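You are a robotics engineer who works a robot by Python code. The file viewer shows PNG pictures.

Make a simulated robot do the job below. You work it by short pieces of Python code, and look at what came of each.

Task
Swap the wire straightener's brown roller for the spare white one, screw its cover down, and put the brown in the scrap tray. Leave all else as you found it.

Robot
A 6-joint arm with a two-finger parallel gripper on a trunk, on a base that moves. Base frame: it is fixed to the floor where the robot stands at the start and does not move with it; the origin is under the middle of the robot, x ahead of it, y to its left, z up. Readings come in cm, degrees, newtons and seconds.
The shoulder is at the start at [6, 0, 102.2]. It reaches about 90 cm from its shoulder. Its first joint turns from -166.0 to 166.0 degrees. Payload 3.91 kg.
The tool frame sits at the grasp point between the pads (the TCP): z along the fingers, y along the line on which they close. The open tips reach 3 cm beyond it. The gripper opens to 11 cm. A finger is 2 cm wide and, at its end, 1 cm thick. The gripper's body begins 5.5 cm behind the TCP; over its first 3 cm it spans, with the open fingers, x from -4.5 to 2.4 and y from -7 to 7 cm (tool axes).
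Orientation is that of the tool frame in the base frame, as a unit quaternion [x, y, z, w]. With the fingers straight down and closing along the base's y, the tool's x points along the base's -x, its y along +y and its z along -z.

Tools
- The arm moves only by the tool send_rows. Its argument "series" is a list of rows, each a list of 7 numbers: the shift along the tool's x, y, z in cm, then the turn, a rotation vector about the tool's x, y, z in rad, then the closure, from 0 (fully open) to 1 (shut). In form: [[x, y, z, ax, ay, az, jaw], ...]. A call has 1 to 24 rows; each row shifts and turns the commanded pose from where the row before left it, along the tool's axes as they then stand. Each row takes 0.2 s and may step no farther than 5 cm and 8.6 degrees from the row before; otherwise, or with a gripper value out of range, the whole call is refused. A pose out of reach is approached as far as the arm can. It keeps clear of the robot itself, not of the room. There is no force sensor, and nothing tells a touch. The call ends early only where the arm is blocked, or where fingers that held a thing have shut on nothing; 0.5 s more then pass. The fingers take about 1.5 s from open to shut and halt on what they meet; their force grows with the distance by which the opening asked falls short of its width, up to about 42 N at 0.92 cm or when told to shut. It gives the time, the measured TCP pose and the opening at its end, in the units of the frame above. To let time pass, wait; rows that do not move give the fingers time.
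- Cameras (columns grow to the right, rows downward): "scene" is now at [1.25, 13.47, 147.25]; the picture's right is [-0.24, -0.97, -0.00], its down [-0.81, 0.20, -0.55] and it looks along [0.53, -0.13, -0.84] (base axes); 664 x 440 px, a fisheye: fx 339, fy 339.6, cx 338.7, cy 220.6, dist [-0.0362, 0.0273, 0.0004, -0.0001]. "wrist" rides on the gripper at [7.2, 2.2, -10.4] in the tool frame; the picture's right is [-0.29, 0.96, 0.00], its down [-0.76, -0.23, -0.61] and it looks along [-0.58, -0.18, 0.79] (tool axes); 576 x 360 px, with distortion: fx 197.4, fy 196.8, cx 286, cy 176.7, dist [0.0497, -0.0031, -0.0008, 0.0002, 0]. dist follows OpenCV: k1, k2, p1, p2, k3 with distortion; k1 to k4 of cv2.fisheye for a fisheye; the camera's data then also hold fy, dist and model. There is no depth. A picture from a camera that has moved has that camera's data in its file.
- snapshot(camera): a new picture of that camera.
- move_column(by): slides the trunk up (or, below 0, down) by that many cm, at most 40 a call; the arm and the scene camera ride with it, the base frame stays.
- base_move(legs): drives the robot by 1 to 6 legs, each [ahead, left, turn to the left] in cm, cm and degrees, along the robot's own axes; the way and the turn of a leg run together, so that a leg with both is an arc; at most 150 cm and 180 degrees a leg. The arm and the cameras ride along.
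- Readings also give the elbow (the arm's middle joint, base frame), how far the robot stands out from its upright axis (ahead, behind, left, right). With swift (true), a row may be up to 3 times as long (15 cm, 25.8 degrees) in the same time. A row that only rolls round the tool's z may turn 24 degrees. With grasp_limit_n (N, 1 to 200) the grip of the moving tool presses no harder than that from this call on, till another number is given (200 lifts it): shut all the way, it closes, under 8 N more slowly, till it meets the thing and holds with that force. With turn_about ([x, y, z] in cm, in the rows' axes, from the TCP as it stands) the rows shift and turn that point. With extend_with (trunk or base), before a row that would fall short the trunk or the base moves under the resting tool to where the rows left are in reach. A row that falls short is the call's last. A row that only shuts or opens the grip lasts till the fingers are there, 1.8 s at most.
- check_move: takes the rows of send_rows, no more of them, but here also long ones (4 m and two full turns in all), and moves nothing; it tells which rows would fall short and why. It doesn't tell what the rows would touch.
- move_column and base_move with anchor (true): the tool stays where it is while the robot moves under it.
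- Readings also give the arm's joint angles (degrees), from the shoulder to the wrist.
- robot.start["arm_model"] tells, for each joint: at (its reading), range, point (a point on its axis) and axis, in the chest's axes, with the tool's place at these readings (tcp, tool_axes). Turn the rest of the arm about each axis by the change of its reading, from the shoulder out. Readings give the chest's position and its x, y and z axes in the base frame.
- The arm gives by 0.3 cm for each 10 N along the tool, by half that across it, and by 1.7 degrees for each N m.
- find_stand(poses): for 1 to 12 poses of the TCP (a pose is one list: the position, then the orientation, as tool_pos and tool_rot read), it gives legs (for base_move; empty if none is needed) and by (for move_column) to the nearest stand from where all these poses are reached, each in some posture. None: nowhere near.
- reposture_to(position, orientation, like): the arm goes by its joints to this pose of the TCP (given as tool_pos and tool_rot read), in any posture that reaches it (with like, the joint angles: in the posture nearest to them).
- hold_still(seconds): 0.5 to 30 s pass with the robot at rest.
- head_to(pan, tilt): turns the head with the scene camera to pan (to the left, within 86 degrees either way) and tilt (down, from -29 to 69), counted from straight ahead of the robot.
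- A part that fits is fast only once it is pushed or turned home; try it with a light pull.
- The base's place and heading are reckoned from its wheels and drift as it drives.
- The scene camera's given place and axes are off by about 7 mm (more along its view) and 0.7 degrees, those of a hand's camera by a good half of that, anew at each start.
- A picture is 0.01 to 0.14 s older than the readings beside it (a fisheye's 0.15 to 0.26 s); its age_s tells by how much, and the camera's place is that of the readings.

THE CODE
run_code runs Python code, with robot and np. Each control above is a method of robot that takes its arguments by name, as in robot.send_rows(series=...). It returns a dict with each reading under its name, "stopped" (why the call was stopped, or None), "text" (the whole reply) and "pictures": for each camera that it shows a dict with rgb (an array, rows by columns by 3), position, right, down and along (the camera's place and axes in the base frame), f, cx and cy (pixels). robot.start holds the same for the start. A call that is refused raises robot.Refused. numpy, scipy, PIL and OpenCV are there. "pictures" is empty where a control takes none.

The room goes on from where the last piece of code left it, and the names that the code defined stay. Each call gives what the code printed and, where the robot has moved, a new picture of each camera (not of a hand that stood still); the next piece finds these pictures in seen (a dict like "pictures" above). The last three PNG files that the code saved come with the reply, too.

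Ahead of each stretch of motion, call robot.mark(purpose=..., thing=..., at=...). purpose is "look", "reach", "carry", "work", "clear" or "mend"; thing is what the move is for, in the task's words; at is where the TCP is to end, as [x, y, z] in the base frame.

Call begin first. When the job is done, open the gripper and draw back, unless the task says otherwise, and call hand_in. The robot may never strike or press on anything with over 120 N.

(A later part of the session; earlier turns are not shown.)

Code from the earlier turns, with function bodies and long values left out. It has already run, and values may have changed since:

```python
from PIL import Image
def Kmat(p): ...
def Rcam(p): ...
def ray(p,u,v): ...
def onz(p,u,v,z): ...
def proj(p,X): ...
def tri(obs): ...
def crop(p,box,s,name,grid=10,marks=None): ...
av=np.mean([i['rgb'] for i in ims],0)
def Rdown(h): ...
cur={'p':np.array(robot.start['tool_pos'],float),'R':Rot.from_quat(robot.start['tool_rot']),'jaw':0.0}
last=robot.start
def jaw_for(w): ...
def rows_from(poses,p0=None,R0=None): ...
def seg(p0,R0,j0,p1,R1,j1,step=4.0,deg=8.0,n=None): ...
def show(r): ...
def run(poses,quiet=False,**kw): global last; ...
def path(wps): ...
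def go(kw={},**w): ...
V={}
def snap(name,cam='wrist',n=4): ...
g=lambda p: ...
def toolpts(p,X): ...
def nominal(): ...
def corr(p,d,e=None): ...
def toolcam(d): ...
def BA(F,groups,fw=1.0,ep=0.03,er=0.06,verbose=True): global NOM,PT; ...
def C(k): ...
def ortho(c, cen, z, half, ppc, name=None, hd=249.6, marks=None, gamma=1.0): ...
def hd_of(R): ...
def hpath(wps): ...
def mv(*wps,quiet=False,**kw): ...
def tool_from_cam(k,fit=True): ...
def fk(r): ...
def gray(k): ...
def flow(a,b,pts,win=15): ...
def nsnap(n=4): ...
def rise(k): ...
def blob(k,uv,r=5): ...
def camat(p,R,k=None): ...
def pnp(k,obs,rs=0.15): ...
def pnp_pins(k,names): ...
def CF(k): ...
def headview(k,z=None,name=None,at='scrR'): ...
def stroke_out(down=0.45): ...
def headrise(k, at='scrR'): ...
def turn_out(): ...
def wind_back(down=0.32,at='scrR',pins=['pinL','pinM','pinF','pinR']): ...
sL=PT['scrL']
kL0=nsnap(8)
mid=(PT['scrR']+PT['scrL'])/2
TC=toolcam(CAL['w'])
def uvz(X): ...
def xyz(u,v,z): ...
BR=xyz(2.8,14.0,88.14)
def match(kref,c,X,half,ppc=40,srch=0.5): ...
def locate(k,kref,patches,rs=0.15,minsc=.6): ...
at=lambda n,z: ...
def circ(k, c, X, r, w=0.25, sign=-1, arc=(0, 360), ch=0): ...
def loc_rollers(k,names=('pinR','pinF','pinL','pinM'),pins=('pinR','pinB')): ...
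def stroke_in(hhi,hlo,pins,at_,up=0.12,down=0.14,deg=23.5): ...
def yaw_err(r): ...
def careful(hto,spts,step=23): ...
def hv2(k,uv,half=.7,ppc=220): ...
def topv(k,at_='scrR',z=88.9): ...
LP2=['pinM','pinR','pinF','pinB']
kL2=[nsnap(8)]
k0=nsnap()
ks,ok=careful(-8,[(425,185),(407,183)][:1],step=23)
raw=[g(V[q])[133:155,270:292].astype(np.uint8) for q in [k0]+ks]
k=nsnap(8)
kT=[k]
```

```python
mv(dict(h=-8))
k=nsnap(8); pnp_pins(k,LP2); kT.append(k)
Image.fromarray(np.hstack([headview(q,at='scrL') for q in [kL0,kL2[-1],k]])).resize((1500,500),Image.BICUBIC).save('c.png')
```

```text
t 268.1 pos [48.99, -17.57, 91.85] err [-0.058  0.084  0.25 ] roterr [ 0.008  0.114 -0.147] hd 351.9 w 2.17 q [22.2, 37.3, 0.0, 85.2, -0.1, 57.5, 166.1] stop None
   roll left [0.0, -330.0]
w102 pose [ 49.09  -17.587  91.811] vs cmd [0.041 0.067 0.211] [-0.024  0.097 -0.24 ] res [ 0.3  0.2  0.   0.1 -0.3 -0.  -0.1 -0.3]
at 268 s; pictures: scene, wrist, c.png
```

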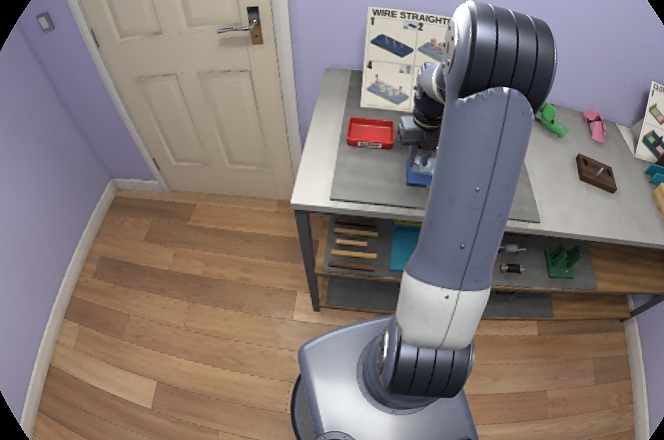

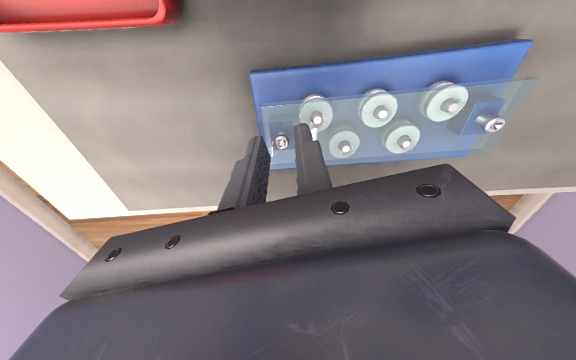

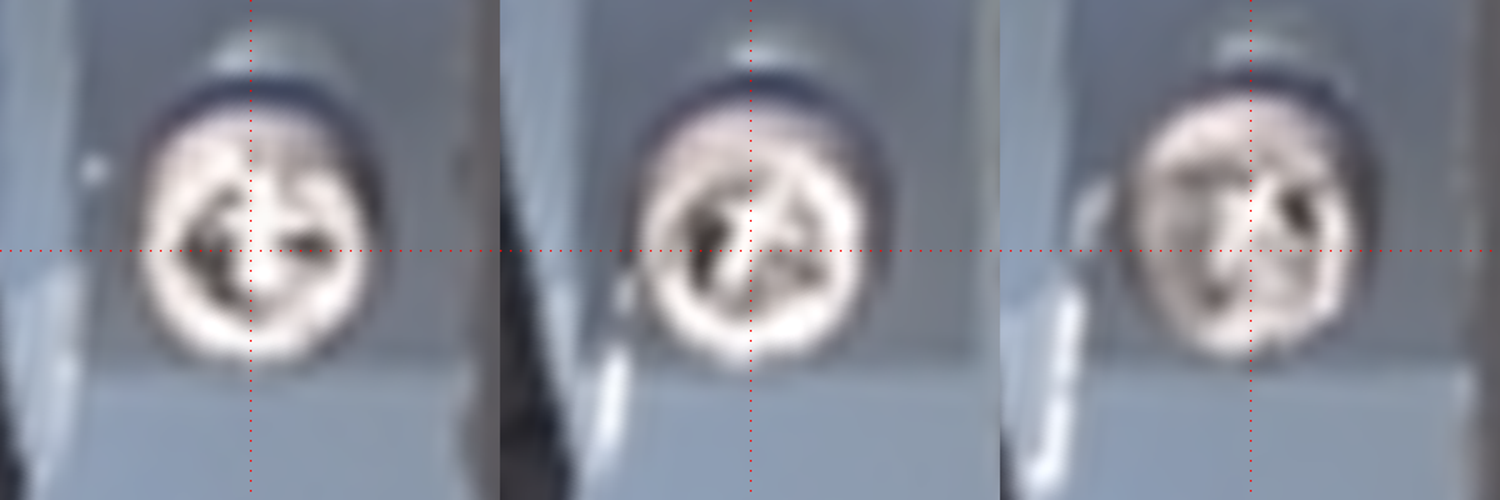

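```python
mv(dict(jaw=1.0),dict(h=32,n=3),grasp_limit_n=36)
mv(dict(jaw=jaw_for(2.2)),quiet=True)
k=nsnap(8); kT.append(k)
def hv3(k,half=.7,ppc=330):
    u,v=blob(k,(280.5,144.5),9); return hv2(k,(u,v+.7),half,ppc)
Image.fromarray(np.hstack([hv3(q) for q in ['w101',k]])).save('c.png')
Image.fromarray(np.hstack([V[q]['rgb'][128:160,264:296] for q in ['w101',k]])).resize((64*18,32*18),Image.LANCZOS).save('b.png')
```

```text
t 269.7 pos [49.07, -17.57, 91.91] err [0.022 0.084 0.31 ] roterr [-0.22  -0.063 -0.314] hd 31.7 w 0.96 q [22.2, 37.4, 0.0, 85.0, 0.0, 57.5, 126.2] stop None
   roll left [40.0, -290.0]
at 270 s; pictures: scene, wrist, c.png, b.png
```

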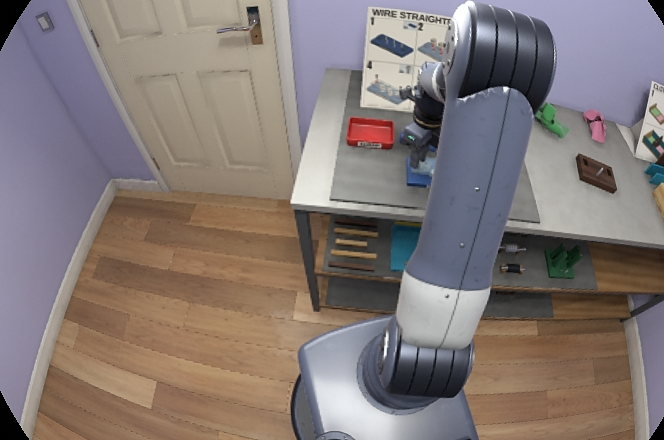

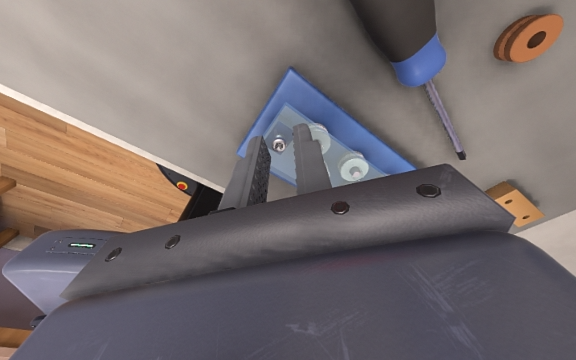

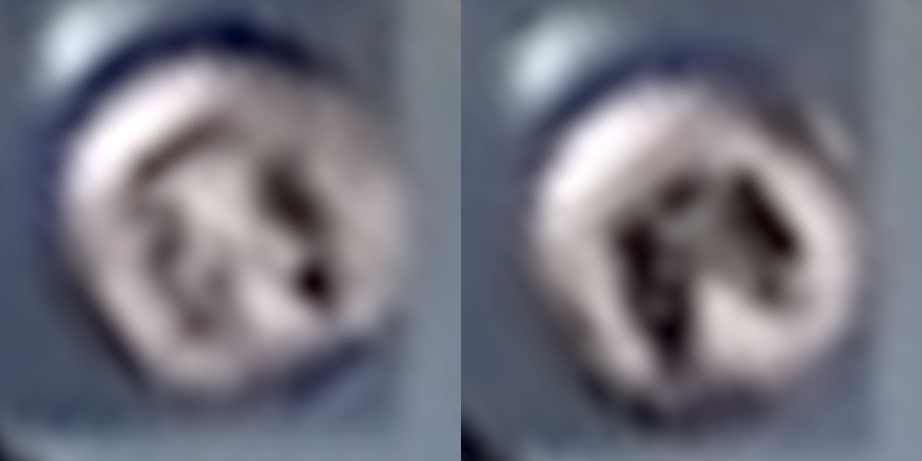

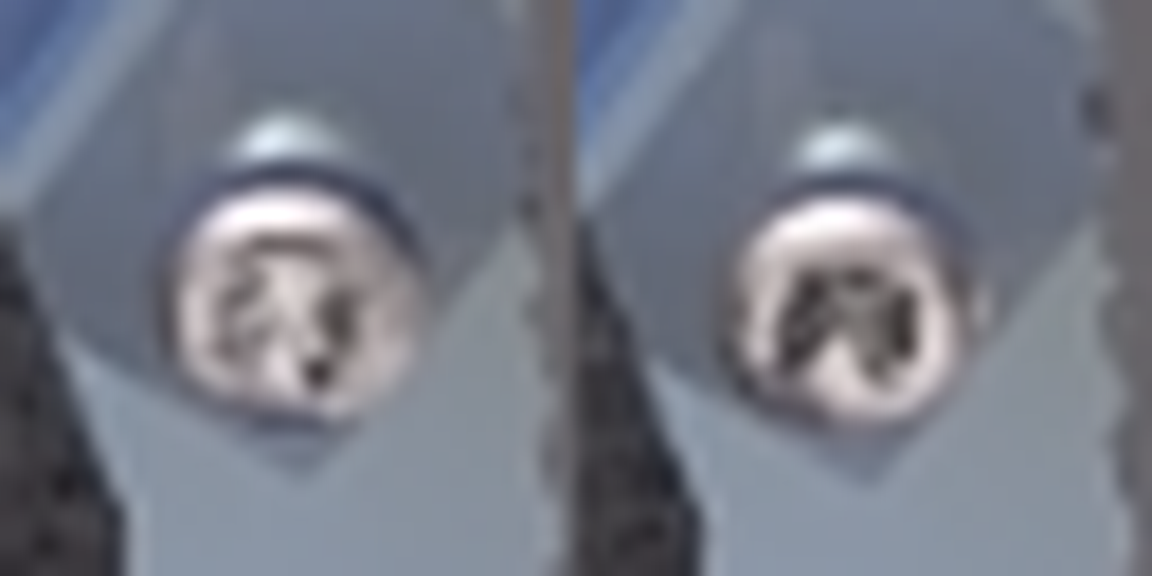

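```python
robot.mark(purpose='work',thing="left cover screw (tighten)",at=list(map(float,cur['p'])))
mv(dict(h=55),dict(jaw=1.0),dict(h=-8,n=4),grasp_limit_n=200)
mv(dict(jaw=jaw_for(2.2)),quiet=True)
k=nsnap(8); pnp_pins(k,LP2); print(headrise(k,'scrL')); kT.append(k)
robot.mark(purpose='clear',thing="left cover screw",at=[float(cur['p'][0]),float(cur['p'][1]),92.9])
mv(dict(p=[cur['p'][0],cur['p'][1],92.9],n=2))
k2=nsnap(8); pnp_pins(k2,LP2)
Image.fromarray(np.hstack([headview(q,at='scrL') for q in [kL0,kL2[-1],k,k2]])).resize((1600,400),Image.BICUBIC).save('c.png')
pnp_pins('w27',LP2)
Image.fromarray(np.vstack([ortho(CF(q),mid,88.6,(9.5,3.3),80) for q in ('w27',k2)])).save('a.png')
```

```text
t 272.1 pos [48.97, -17.64, 91.74] err [-0.078  0.014  0.14 ] roterr [0.    0.    0.661] hd 352.7 w 0.95 q [22.3, 37.4, 0.0, 85.2, 0.0, 57.4, 165.0] stop None
   roll left [0.0, -330.0]
w104 pose [ 49.1   -17.762  91.734] vs cmd [ 0.052 -0.108  0.134] [-0.131  0.107  0.101] res [ 0.3 -0.1  0.   0.2 -0.2 -0.1 -0.2 -0.1]
(np.float64(-0.445), np.float64(1.623), np.float64(0.087))
t 273.5 pos [49.0, -17.66, 92.88] err [-0.048 -0.006 -0.02 ] roterr [-0.114  0.008  0.09 ] hd 352.1 w 2.14 q [22.3, 36.2, 0.0, 84.6, -0.1, 59.1, 165.7] stop None
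   roll left [0.0, -330.0]
w105 pose [ 49.127 -17.673  92.876] vs cmd [ 0.079 -0.019 -0.024] [-0.088  0.016  0.07 ] res [ 0.2  0.1  0.1  0.2 -0.2 -0.2 -0.2 -0.1]
w27 pose [ 49.137 -17.586  92.898] vs cmd [ 0.039  0.038 -0.002] [-0.178  0.145  0.07 ] res [ 0.1  0.2  0.  -0.  -0.1  0.1 -0.1 -0.2]
at 273 s; pictures: scene, wrist, c.png, a.png
```

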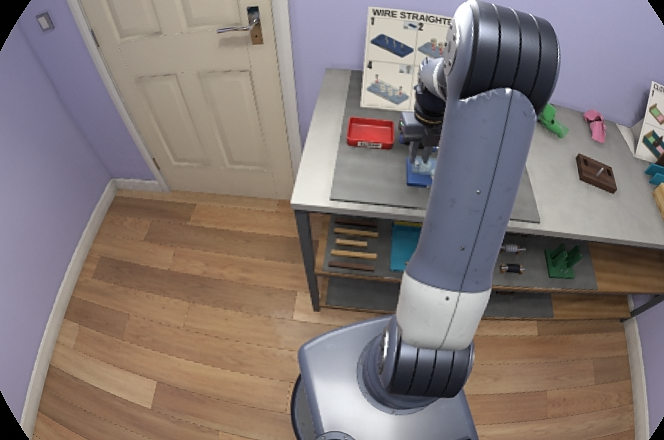

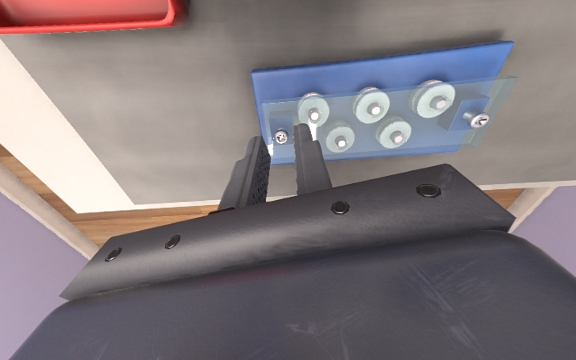

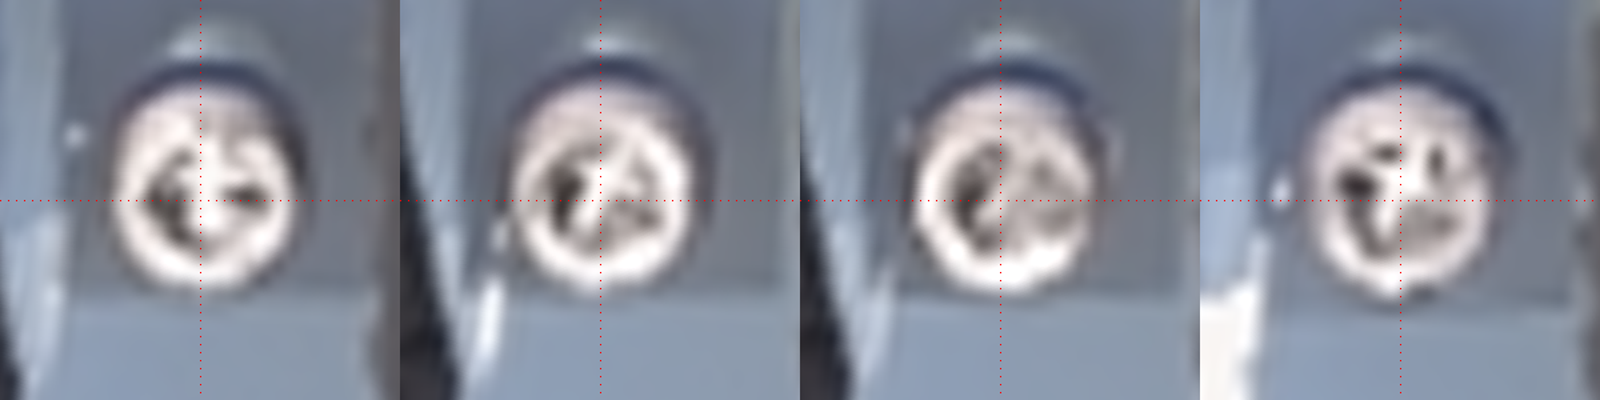

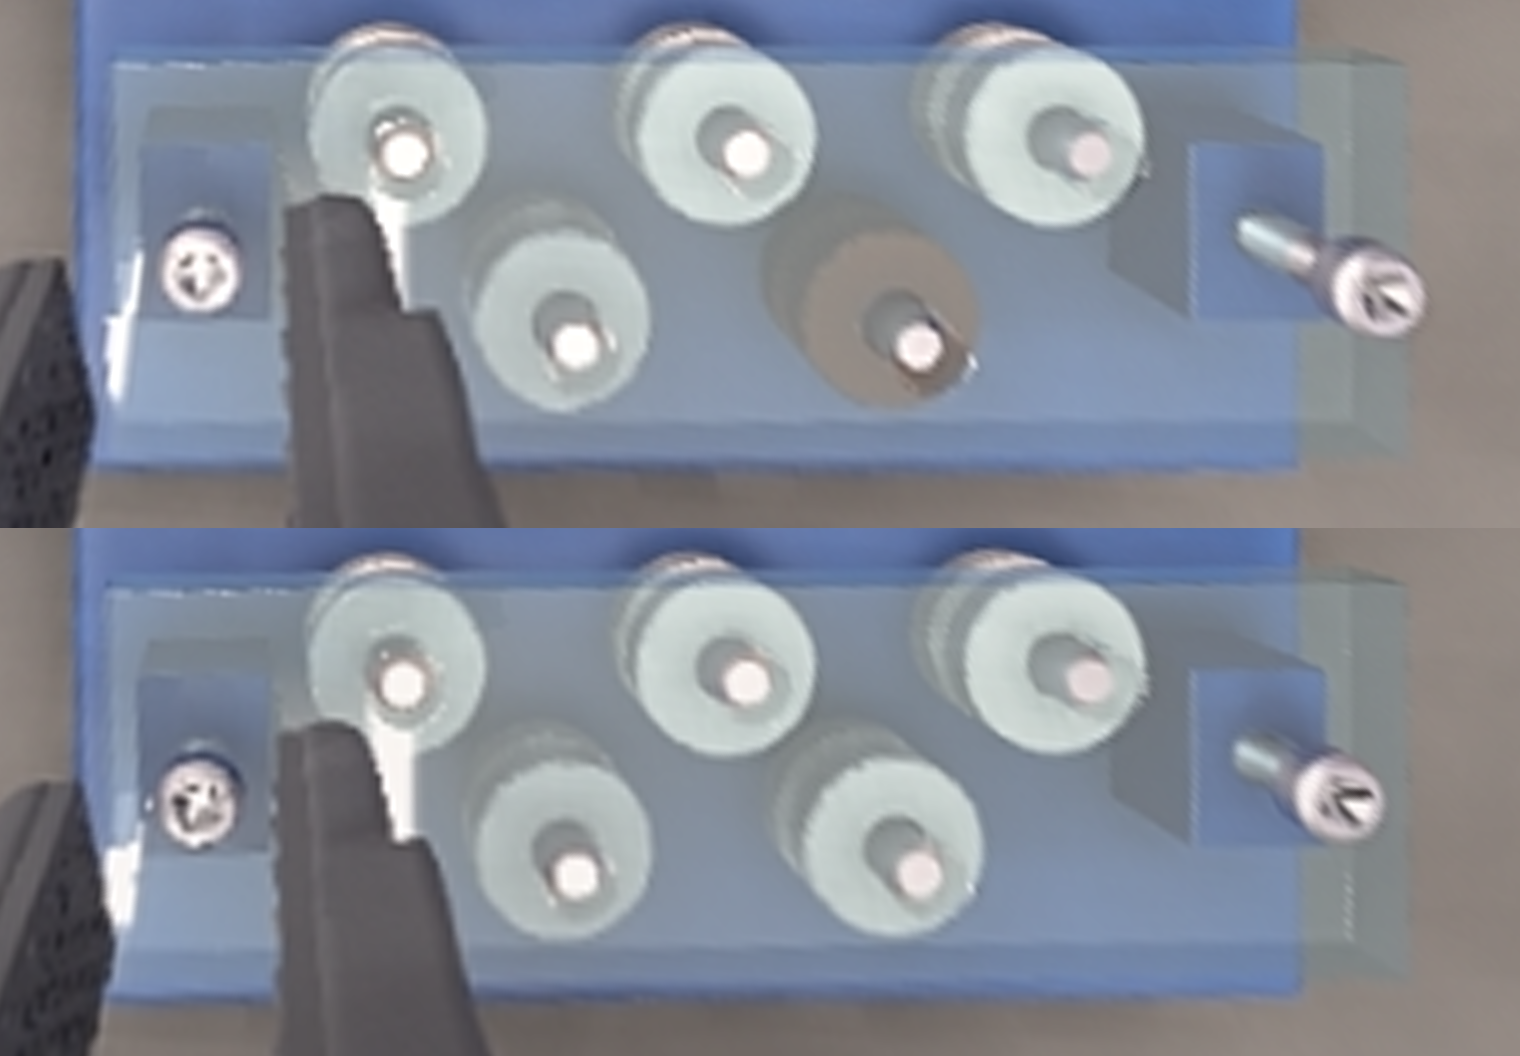

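```python
robot.mark(purpose='reach',thing="brown roller",at=list(map(float,BR)))
mv(dict(p=xyz(-6,1.5,93.5),n=1,jaw=jaw_for(3.8)),dict(p=xyz(2.0,12.8,92.6)),dict(p=BR+[0,0,2.4],n=2))
k=nsnap()
crop(V[k],(230,90,340,180),7,'a.png',marks=proj(TC,[[0,0,4.3]]))
TR=xyz(-18.3,11.5,88.4)
ortho(C('w11'),TR,87.4,(9,7),50,'b.png');
ortho(C('w35'),TR,87.4,(9,7),50,'c.png');
```

```text
t 275.6 pos [58.91, -31.52, 90.56] err [0.105 0.169 0.02 ] roterr [-0.106  0.122  0.09 ] hd 352.1 w 3.76 q [30.8, 59.8, 0.0, 45.6, -0.1, 74.6, 157.1] stop None
   roll left [10.0, -330.0]
at 276 s; pictures: scene, wrist, a.png, b.png, c.png
```

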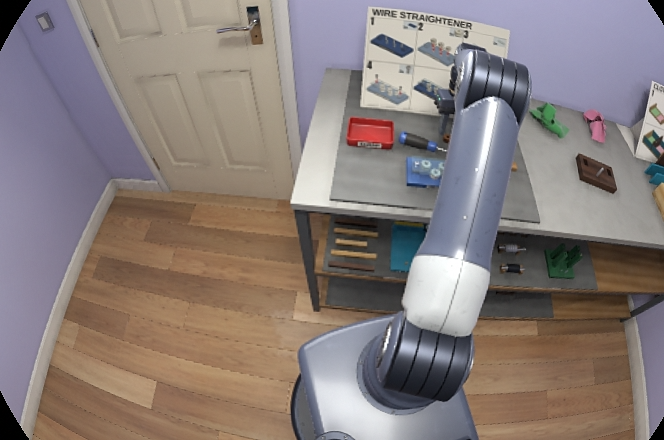

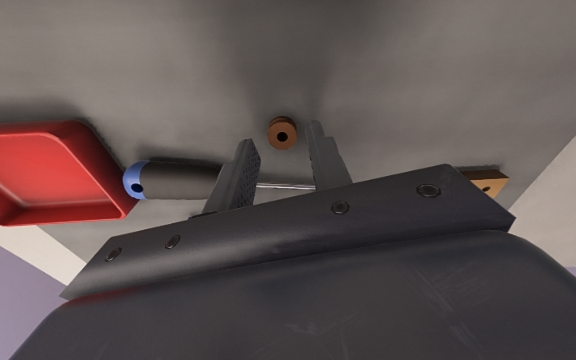

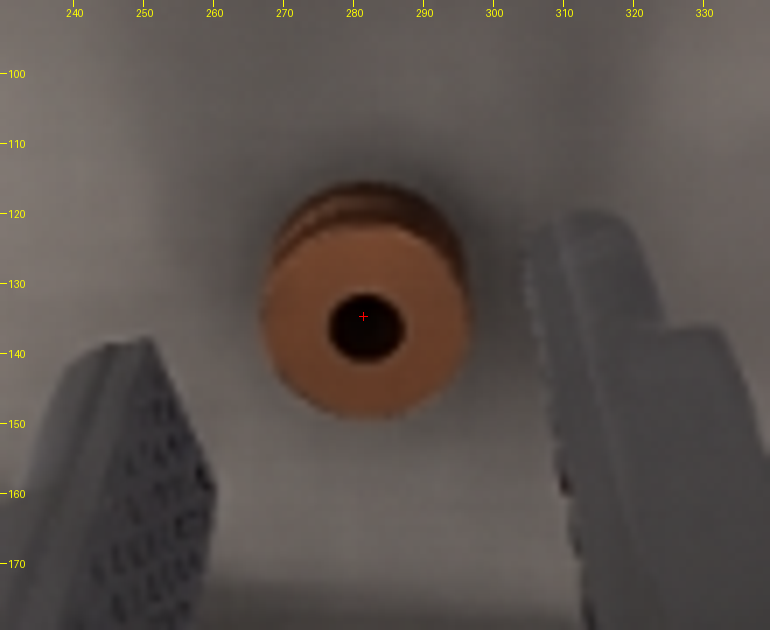

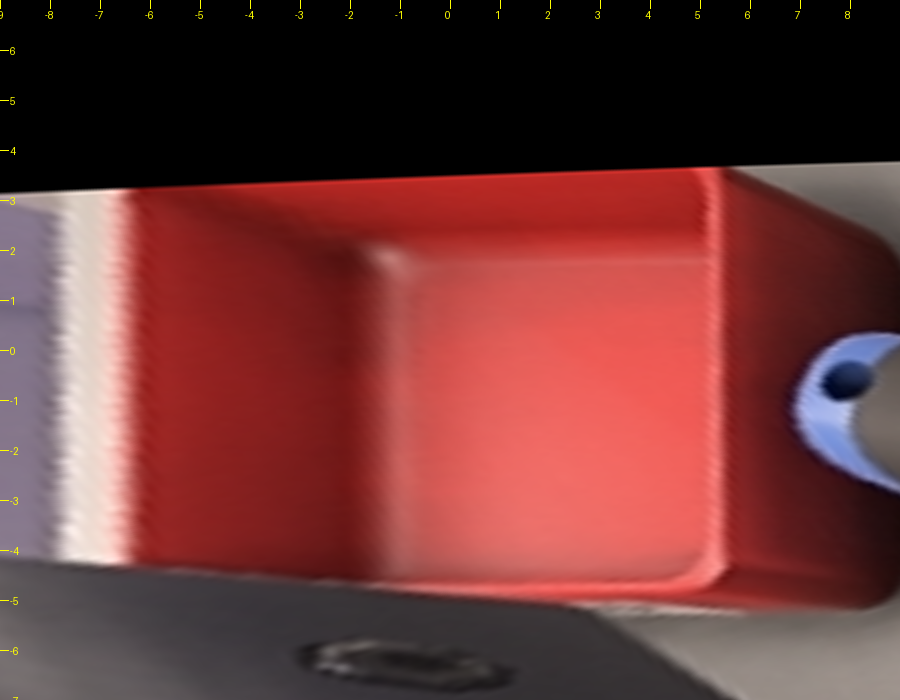

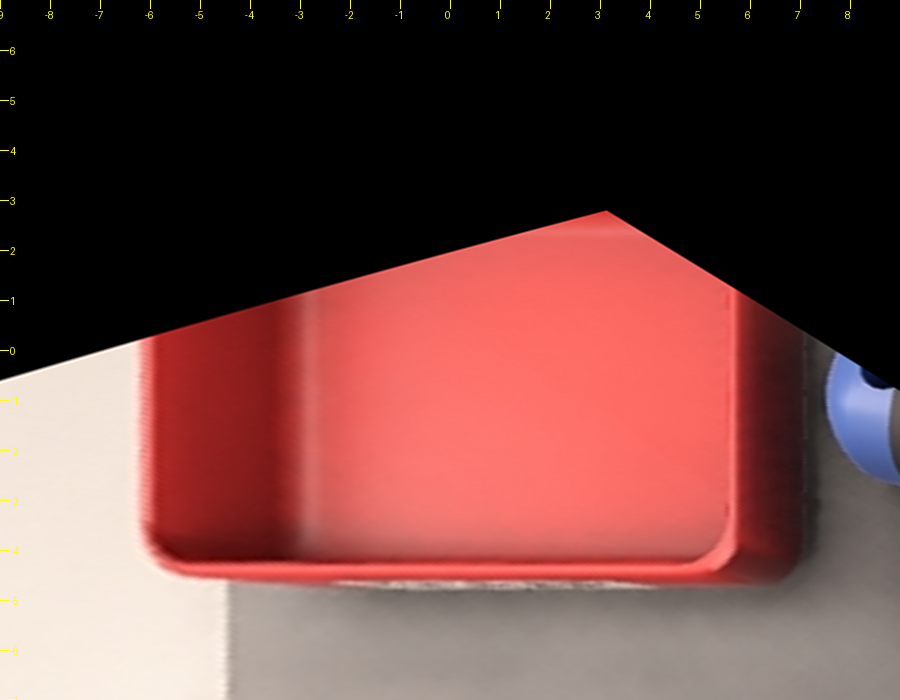

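```python
mv(dict(p=BR+[-.1,0,.08],n=3),dict(jaw=1.0),grasp_limit_n=15)
assert 2.1<last['grip_width']<2.6
TR=xyz(-18.3,11.3,88.48)
robot.mark(purpose='carry',thing="brown roller (into the scrap tray)",at=list(map(float,TR)))
mv(dict(p=BR+[-.1,0,2.5],n=2),dict(p=xyz(.5,13.6,93.0),n=1),dict(p=xyz(-17,11.4,93.0),h=8),dict(p=TR+[0,0,2.6],n=1),dict(p=TR,n=4))
k=nsnap()
crop(V[k],(150,40,420,220),4,'a.png')
```

```text
t 278.1 pos [58.7, -31.48, 88.38] err [-0.005  0.209  0.16 ] roterr [0.008 0.114 0.09 ] hd 352.1 w 2.29 q [30.9, 61.2, 0.0, 47.1, -0.1, 71.7, 157.0] stop None
   roll left [10.0, -330.0]
t 281.0 pos [63.52, -10.82, 88.78] err [-0.108  0.151  0.3  ] roterr [0.106 0.122 0.024] hd 8.0 w 2.29 q [10.8, 56.3, 0.0, 56.2, 0.2, 67.7, 161.2] stop None
   roll left [10.0, -330.0]
at 281 s; pictures: scene, wrist, a.png
```

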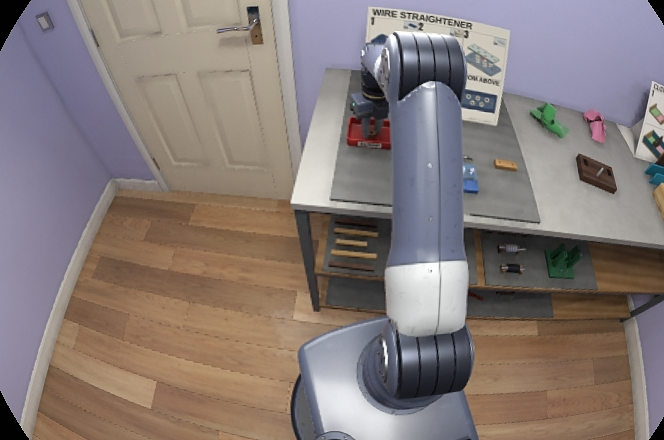

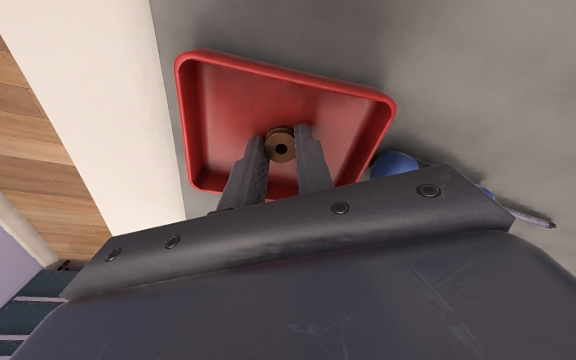

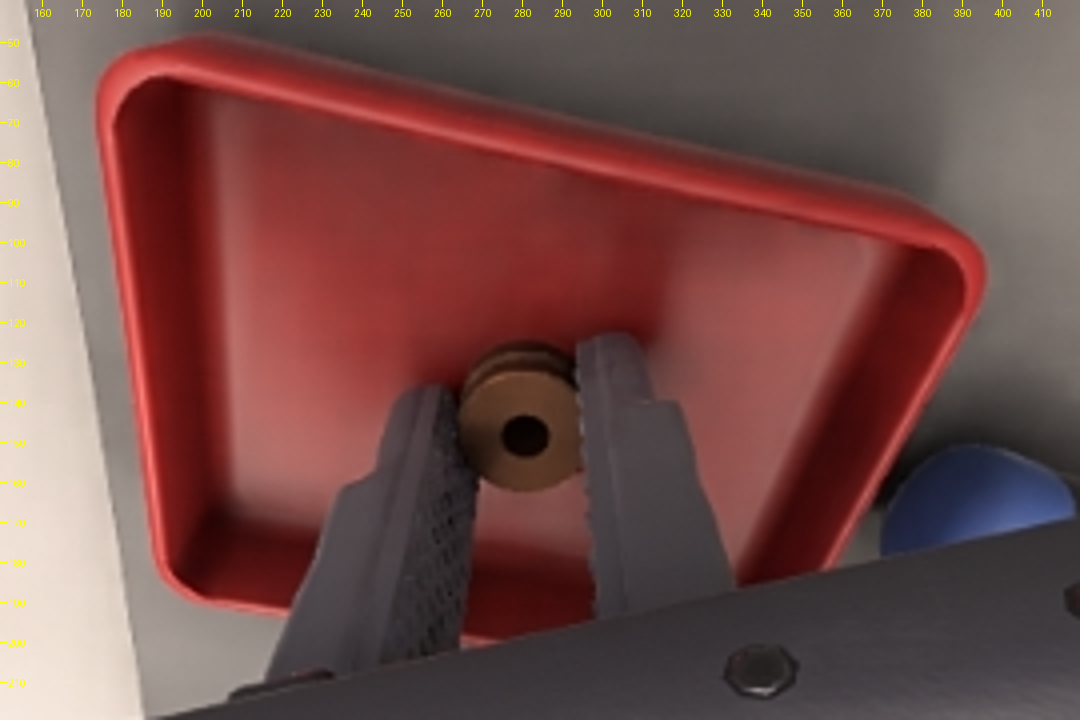

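```python
robot.mark(purpose='clear',thing="brown roller in the scrap tray",at=[27,-36,108])
mv(dict(jaw=jaw_for(3.6)),dict(p=TR+[0,0,5],n=3),dict(p=TR+[-3,-1,10],n=2,jaw=0.0),dict(p=[27,-36,108],step=4.5))
s=snap('send','scene',6); k=nsnap()
Image.fromarray(np.vstack([av[95:205,335:535].astype(np.uint8),s['rgb'][95:205,335:535]])).resize((1000,1100),Image.BICUBIC).save('a.png')
```

```text
t 285.6 pos [27.21, -36.04, 108.13] err [ 0.21 -0.04  0.13] roterr [0.    0.    0.024] hd 8.0 w 11.01 q [59.6, 19.3, 0.0, 80.9, 0.1, 79.8, 112.4] stop None
   roll left [60.0, -280.0]
at 286 s; pictures: scene, wrist, a.png
```

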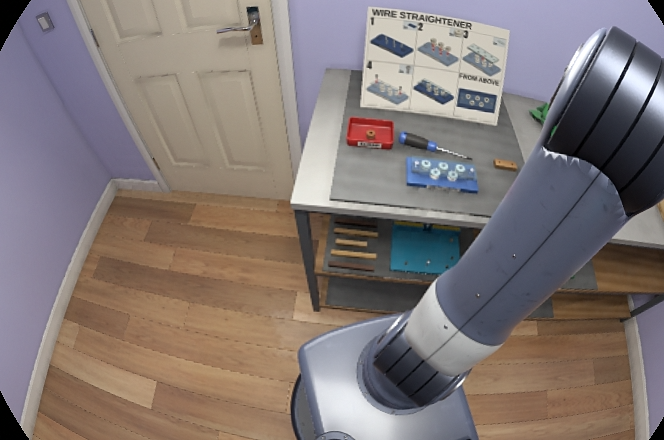

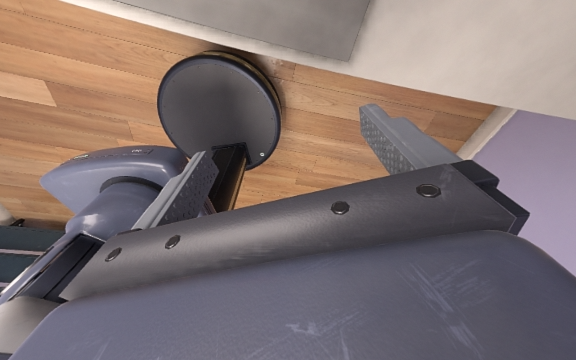

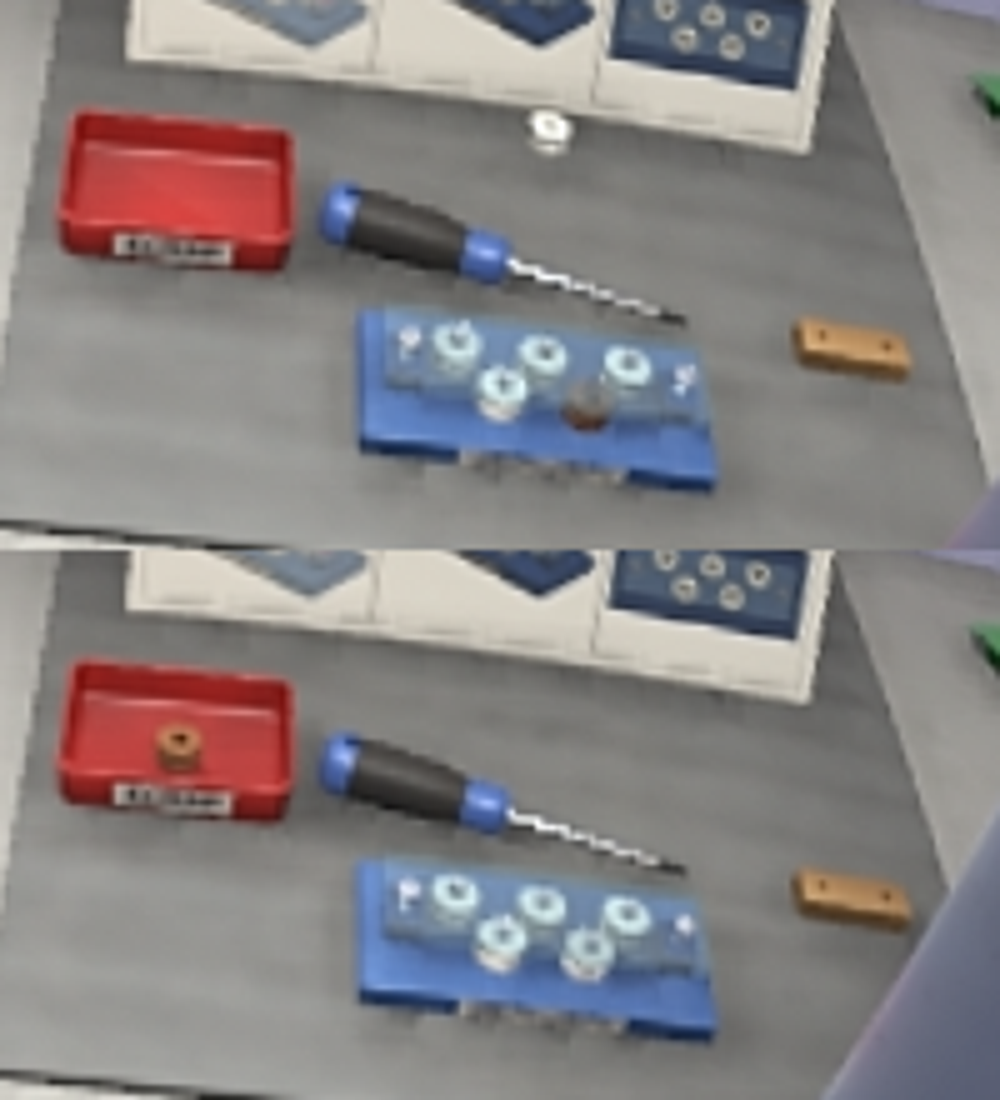

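Request:
hand_in()

```text
Handed in.
```

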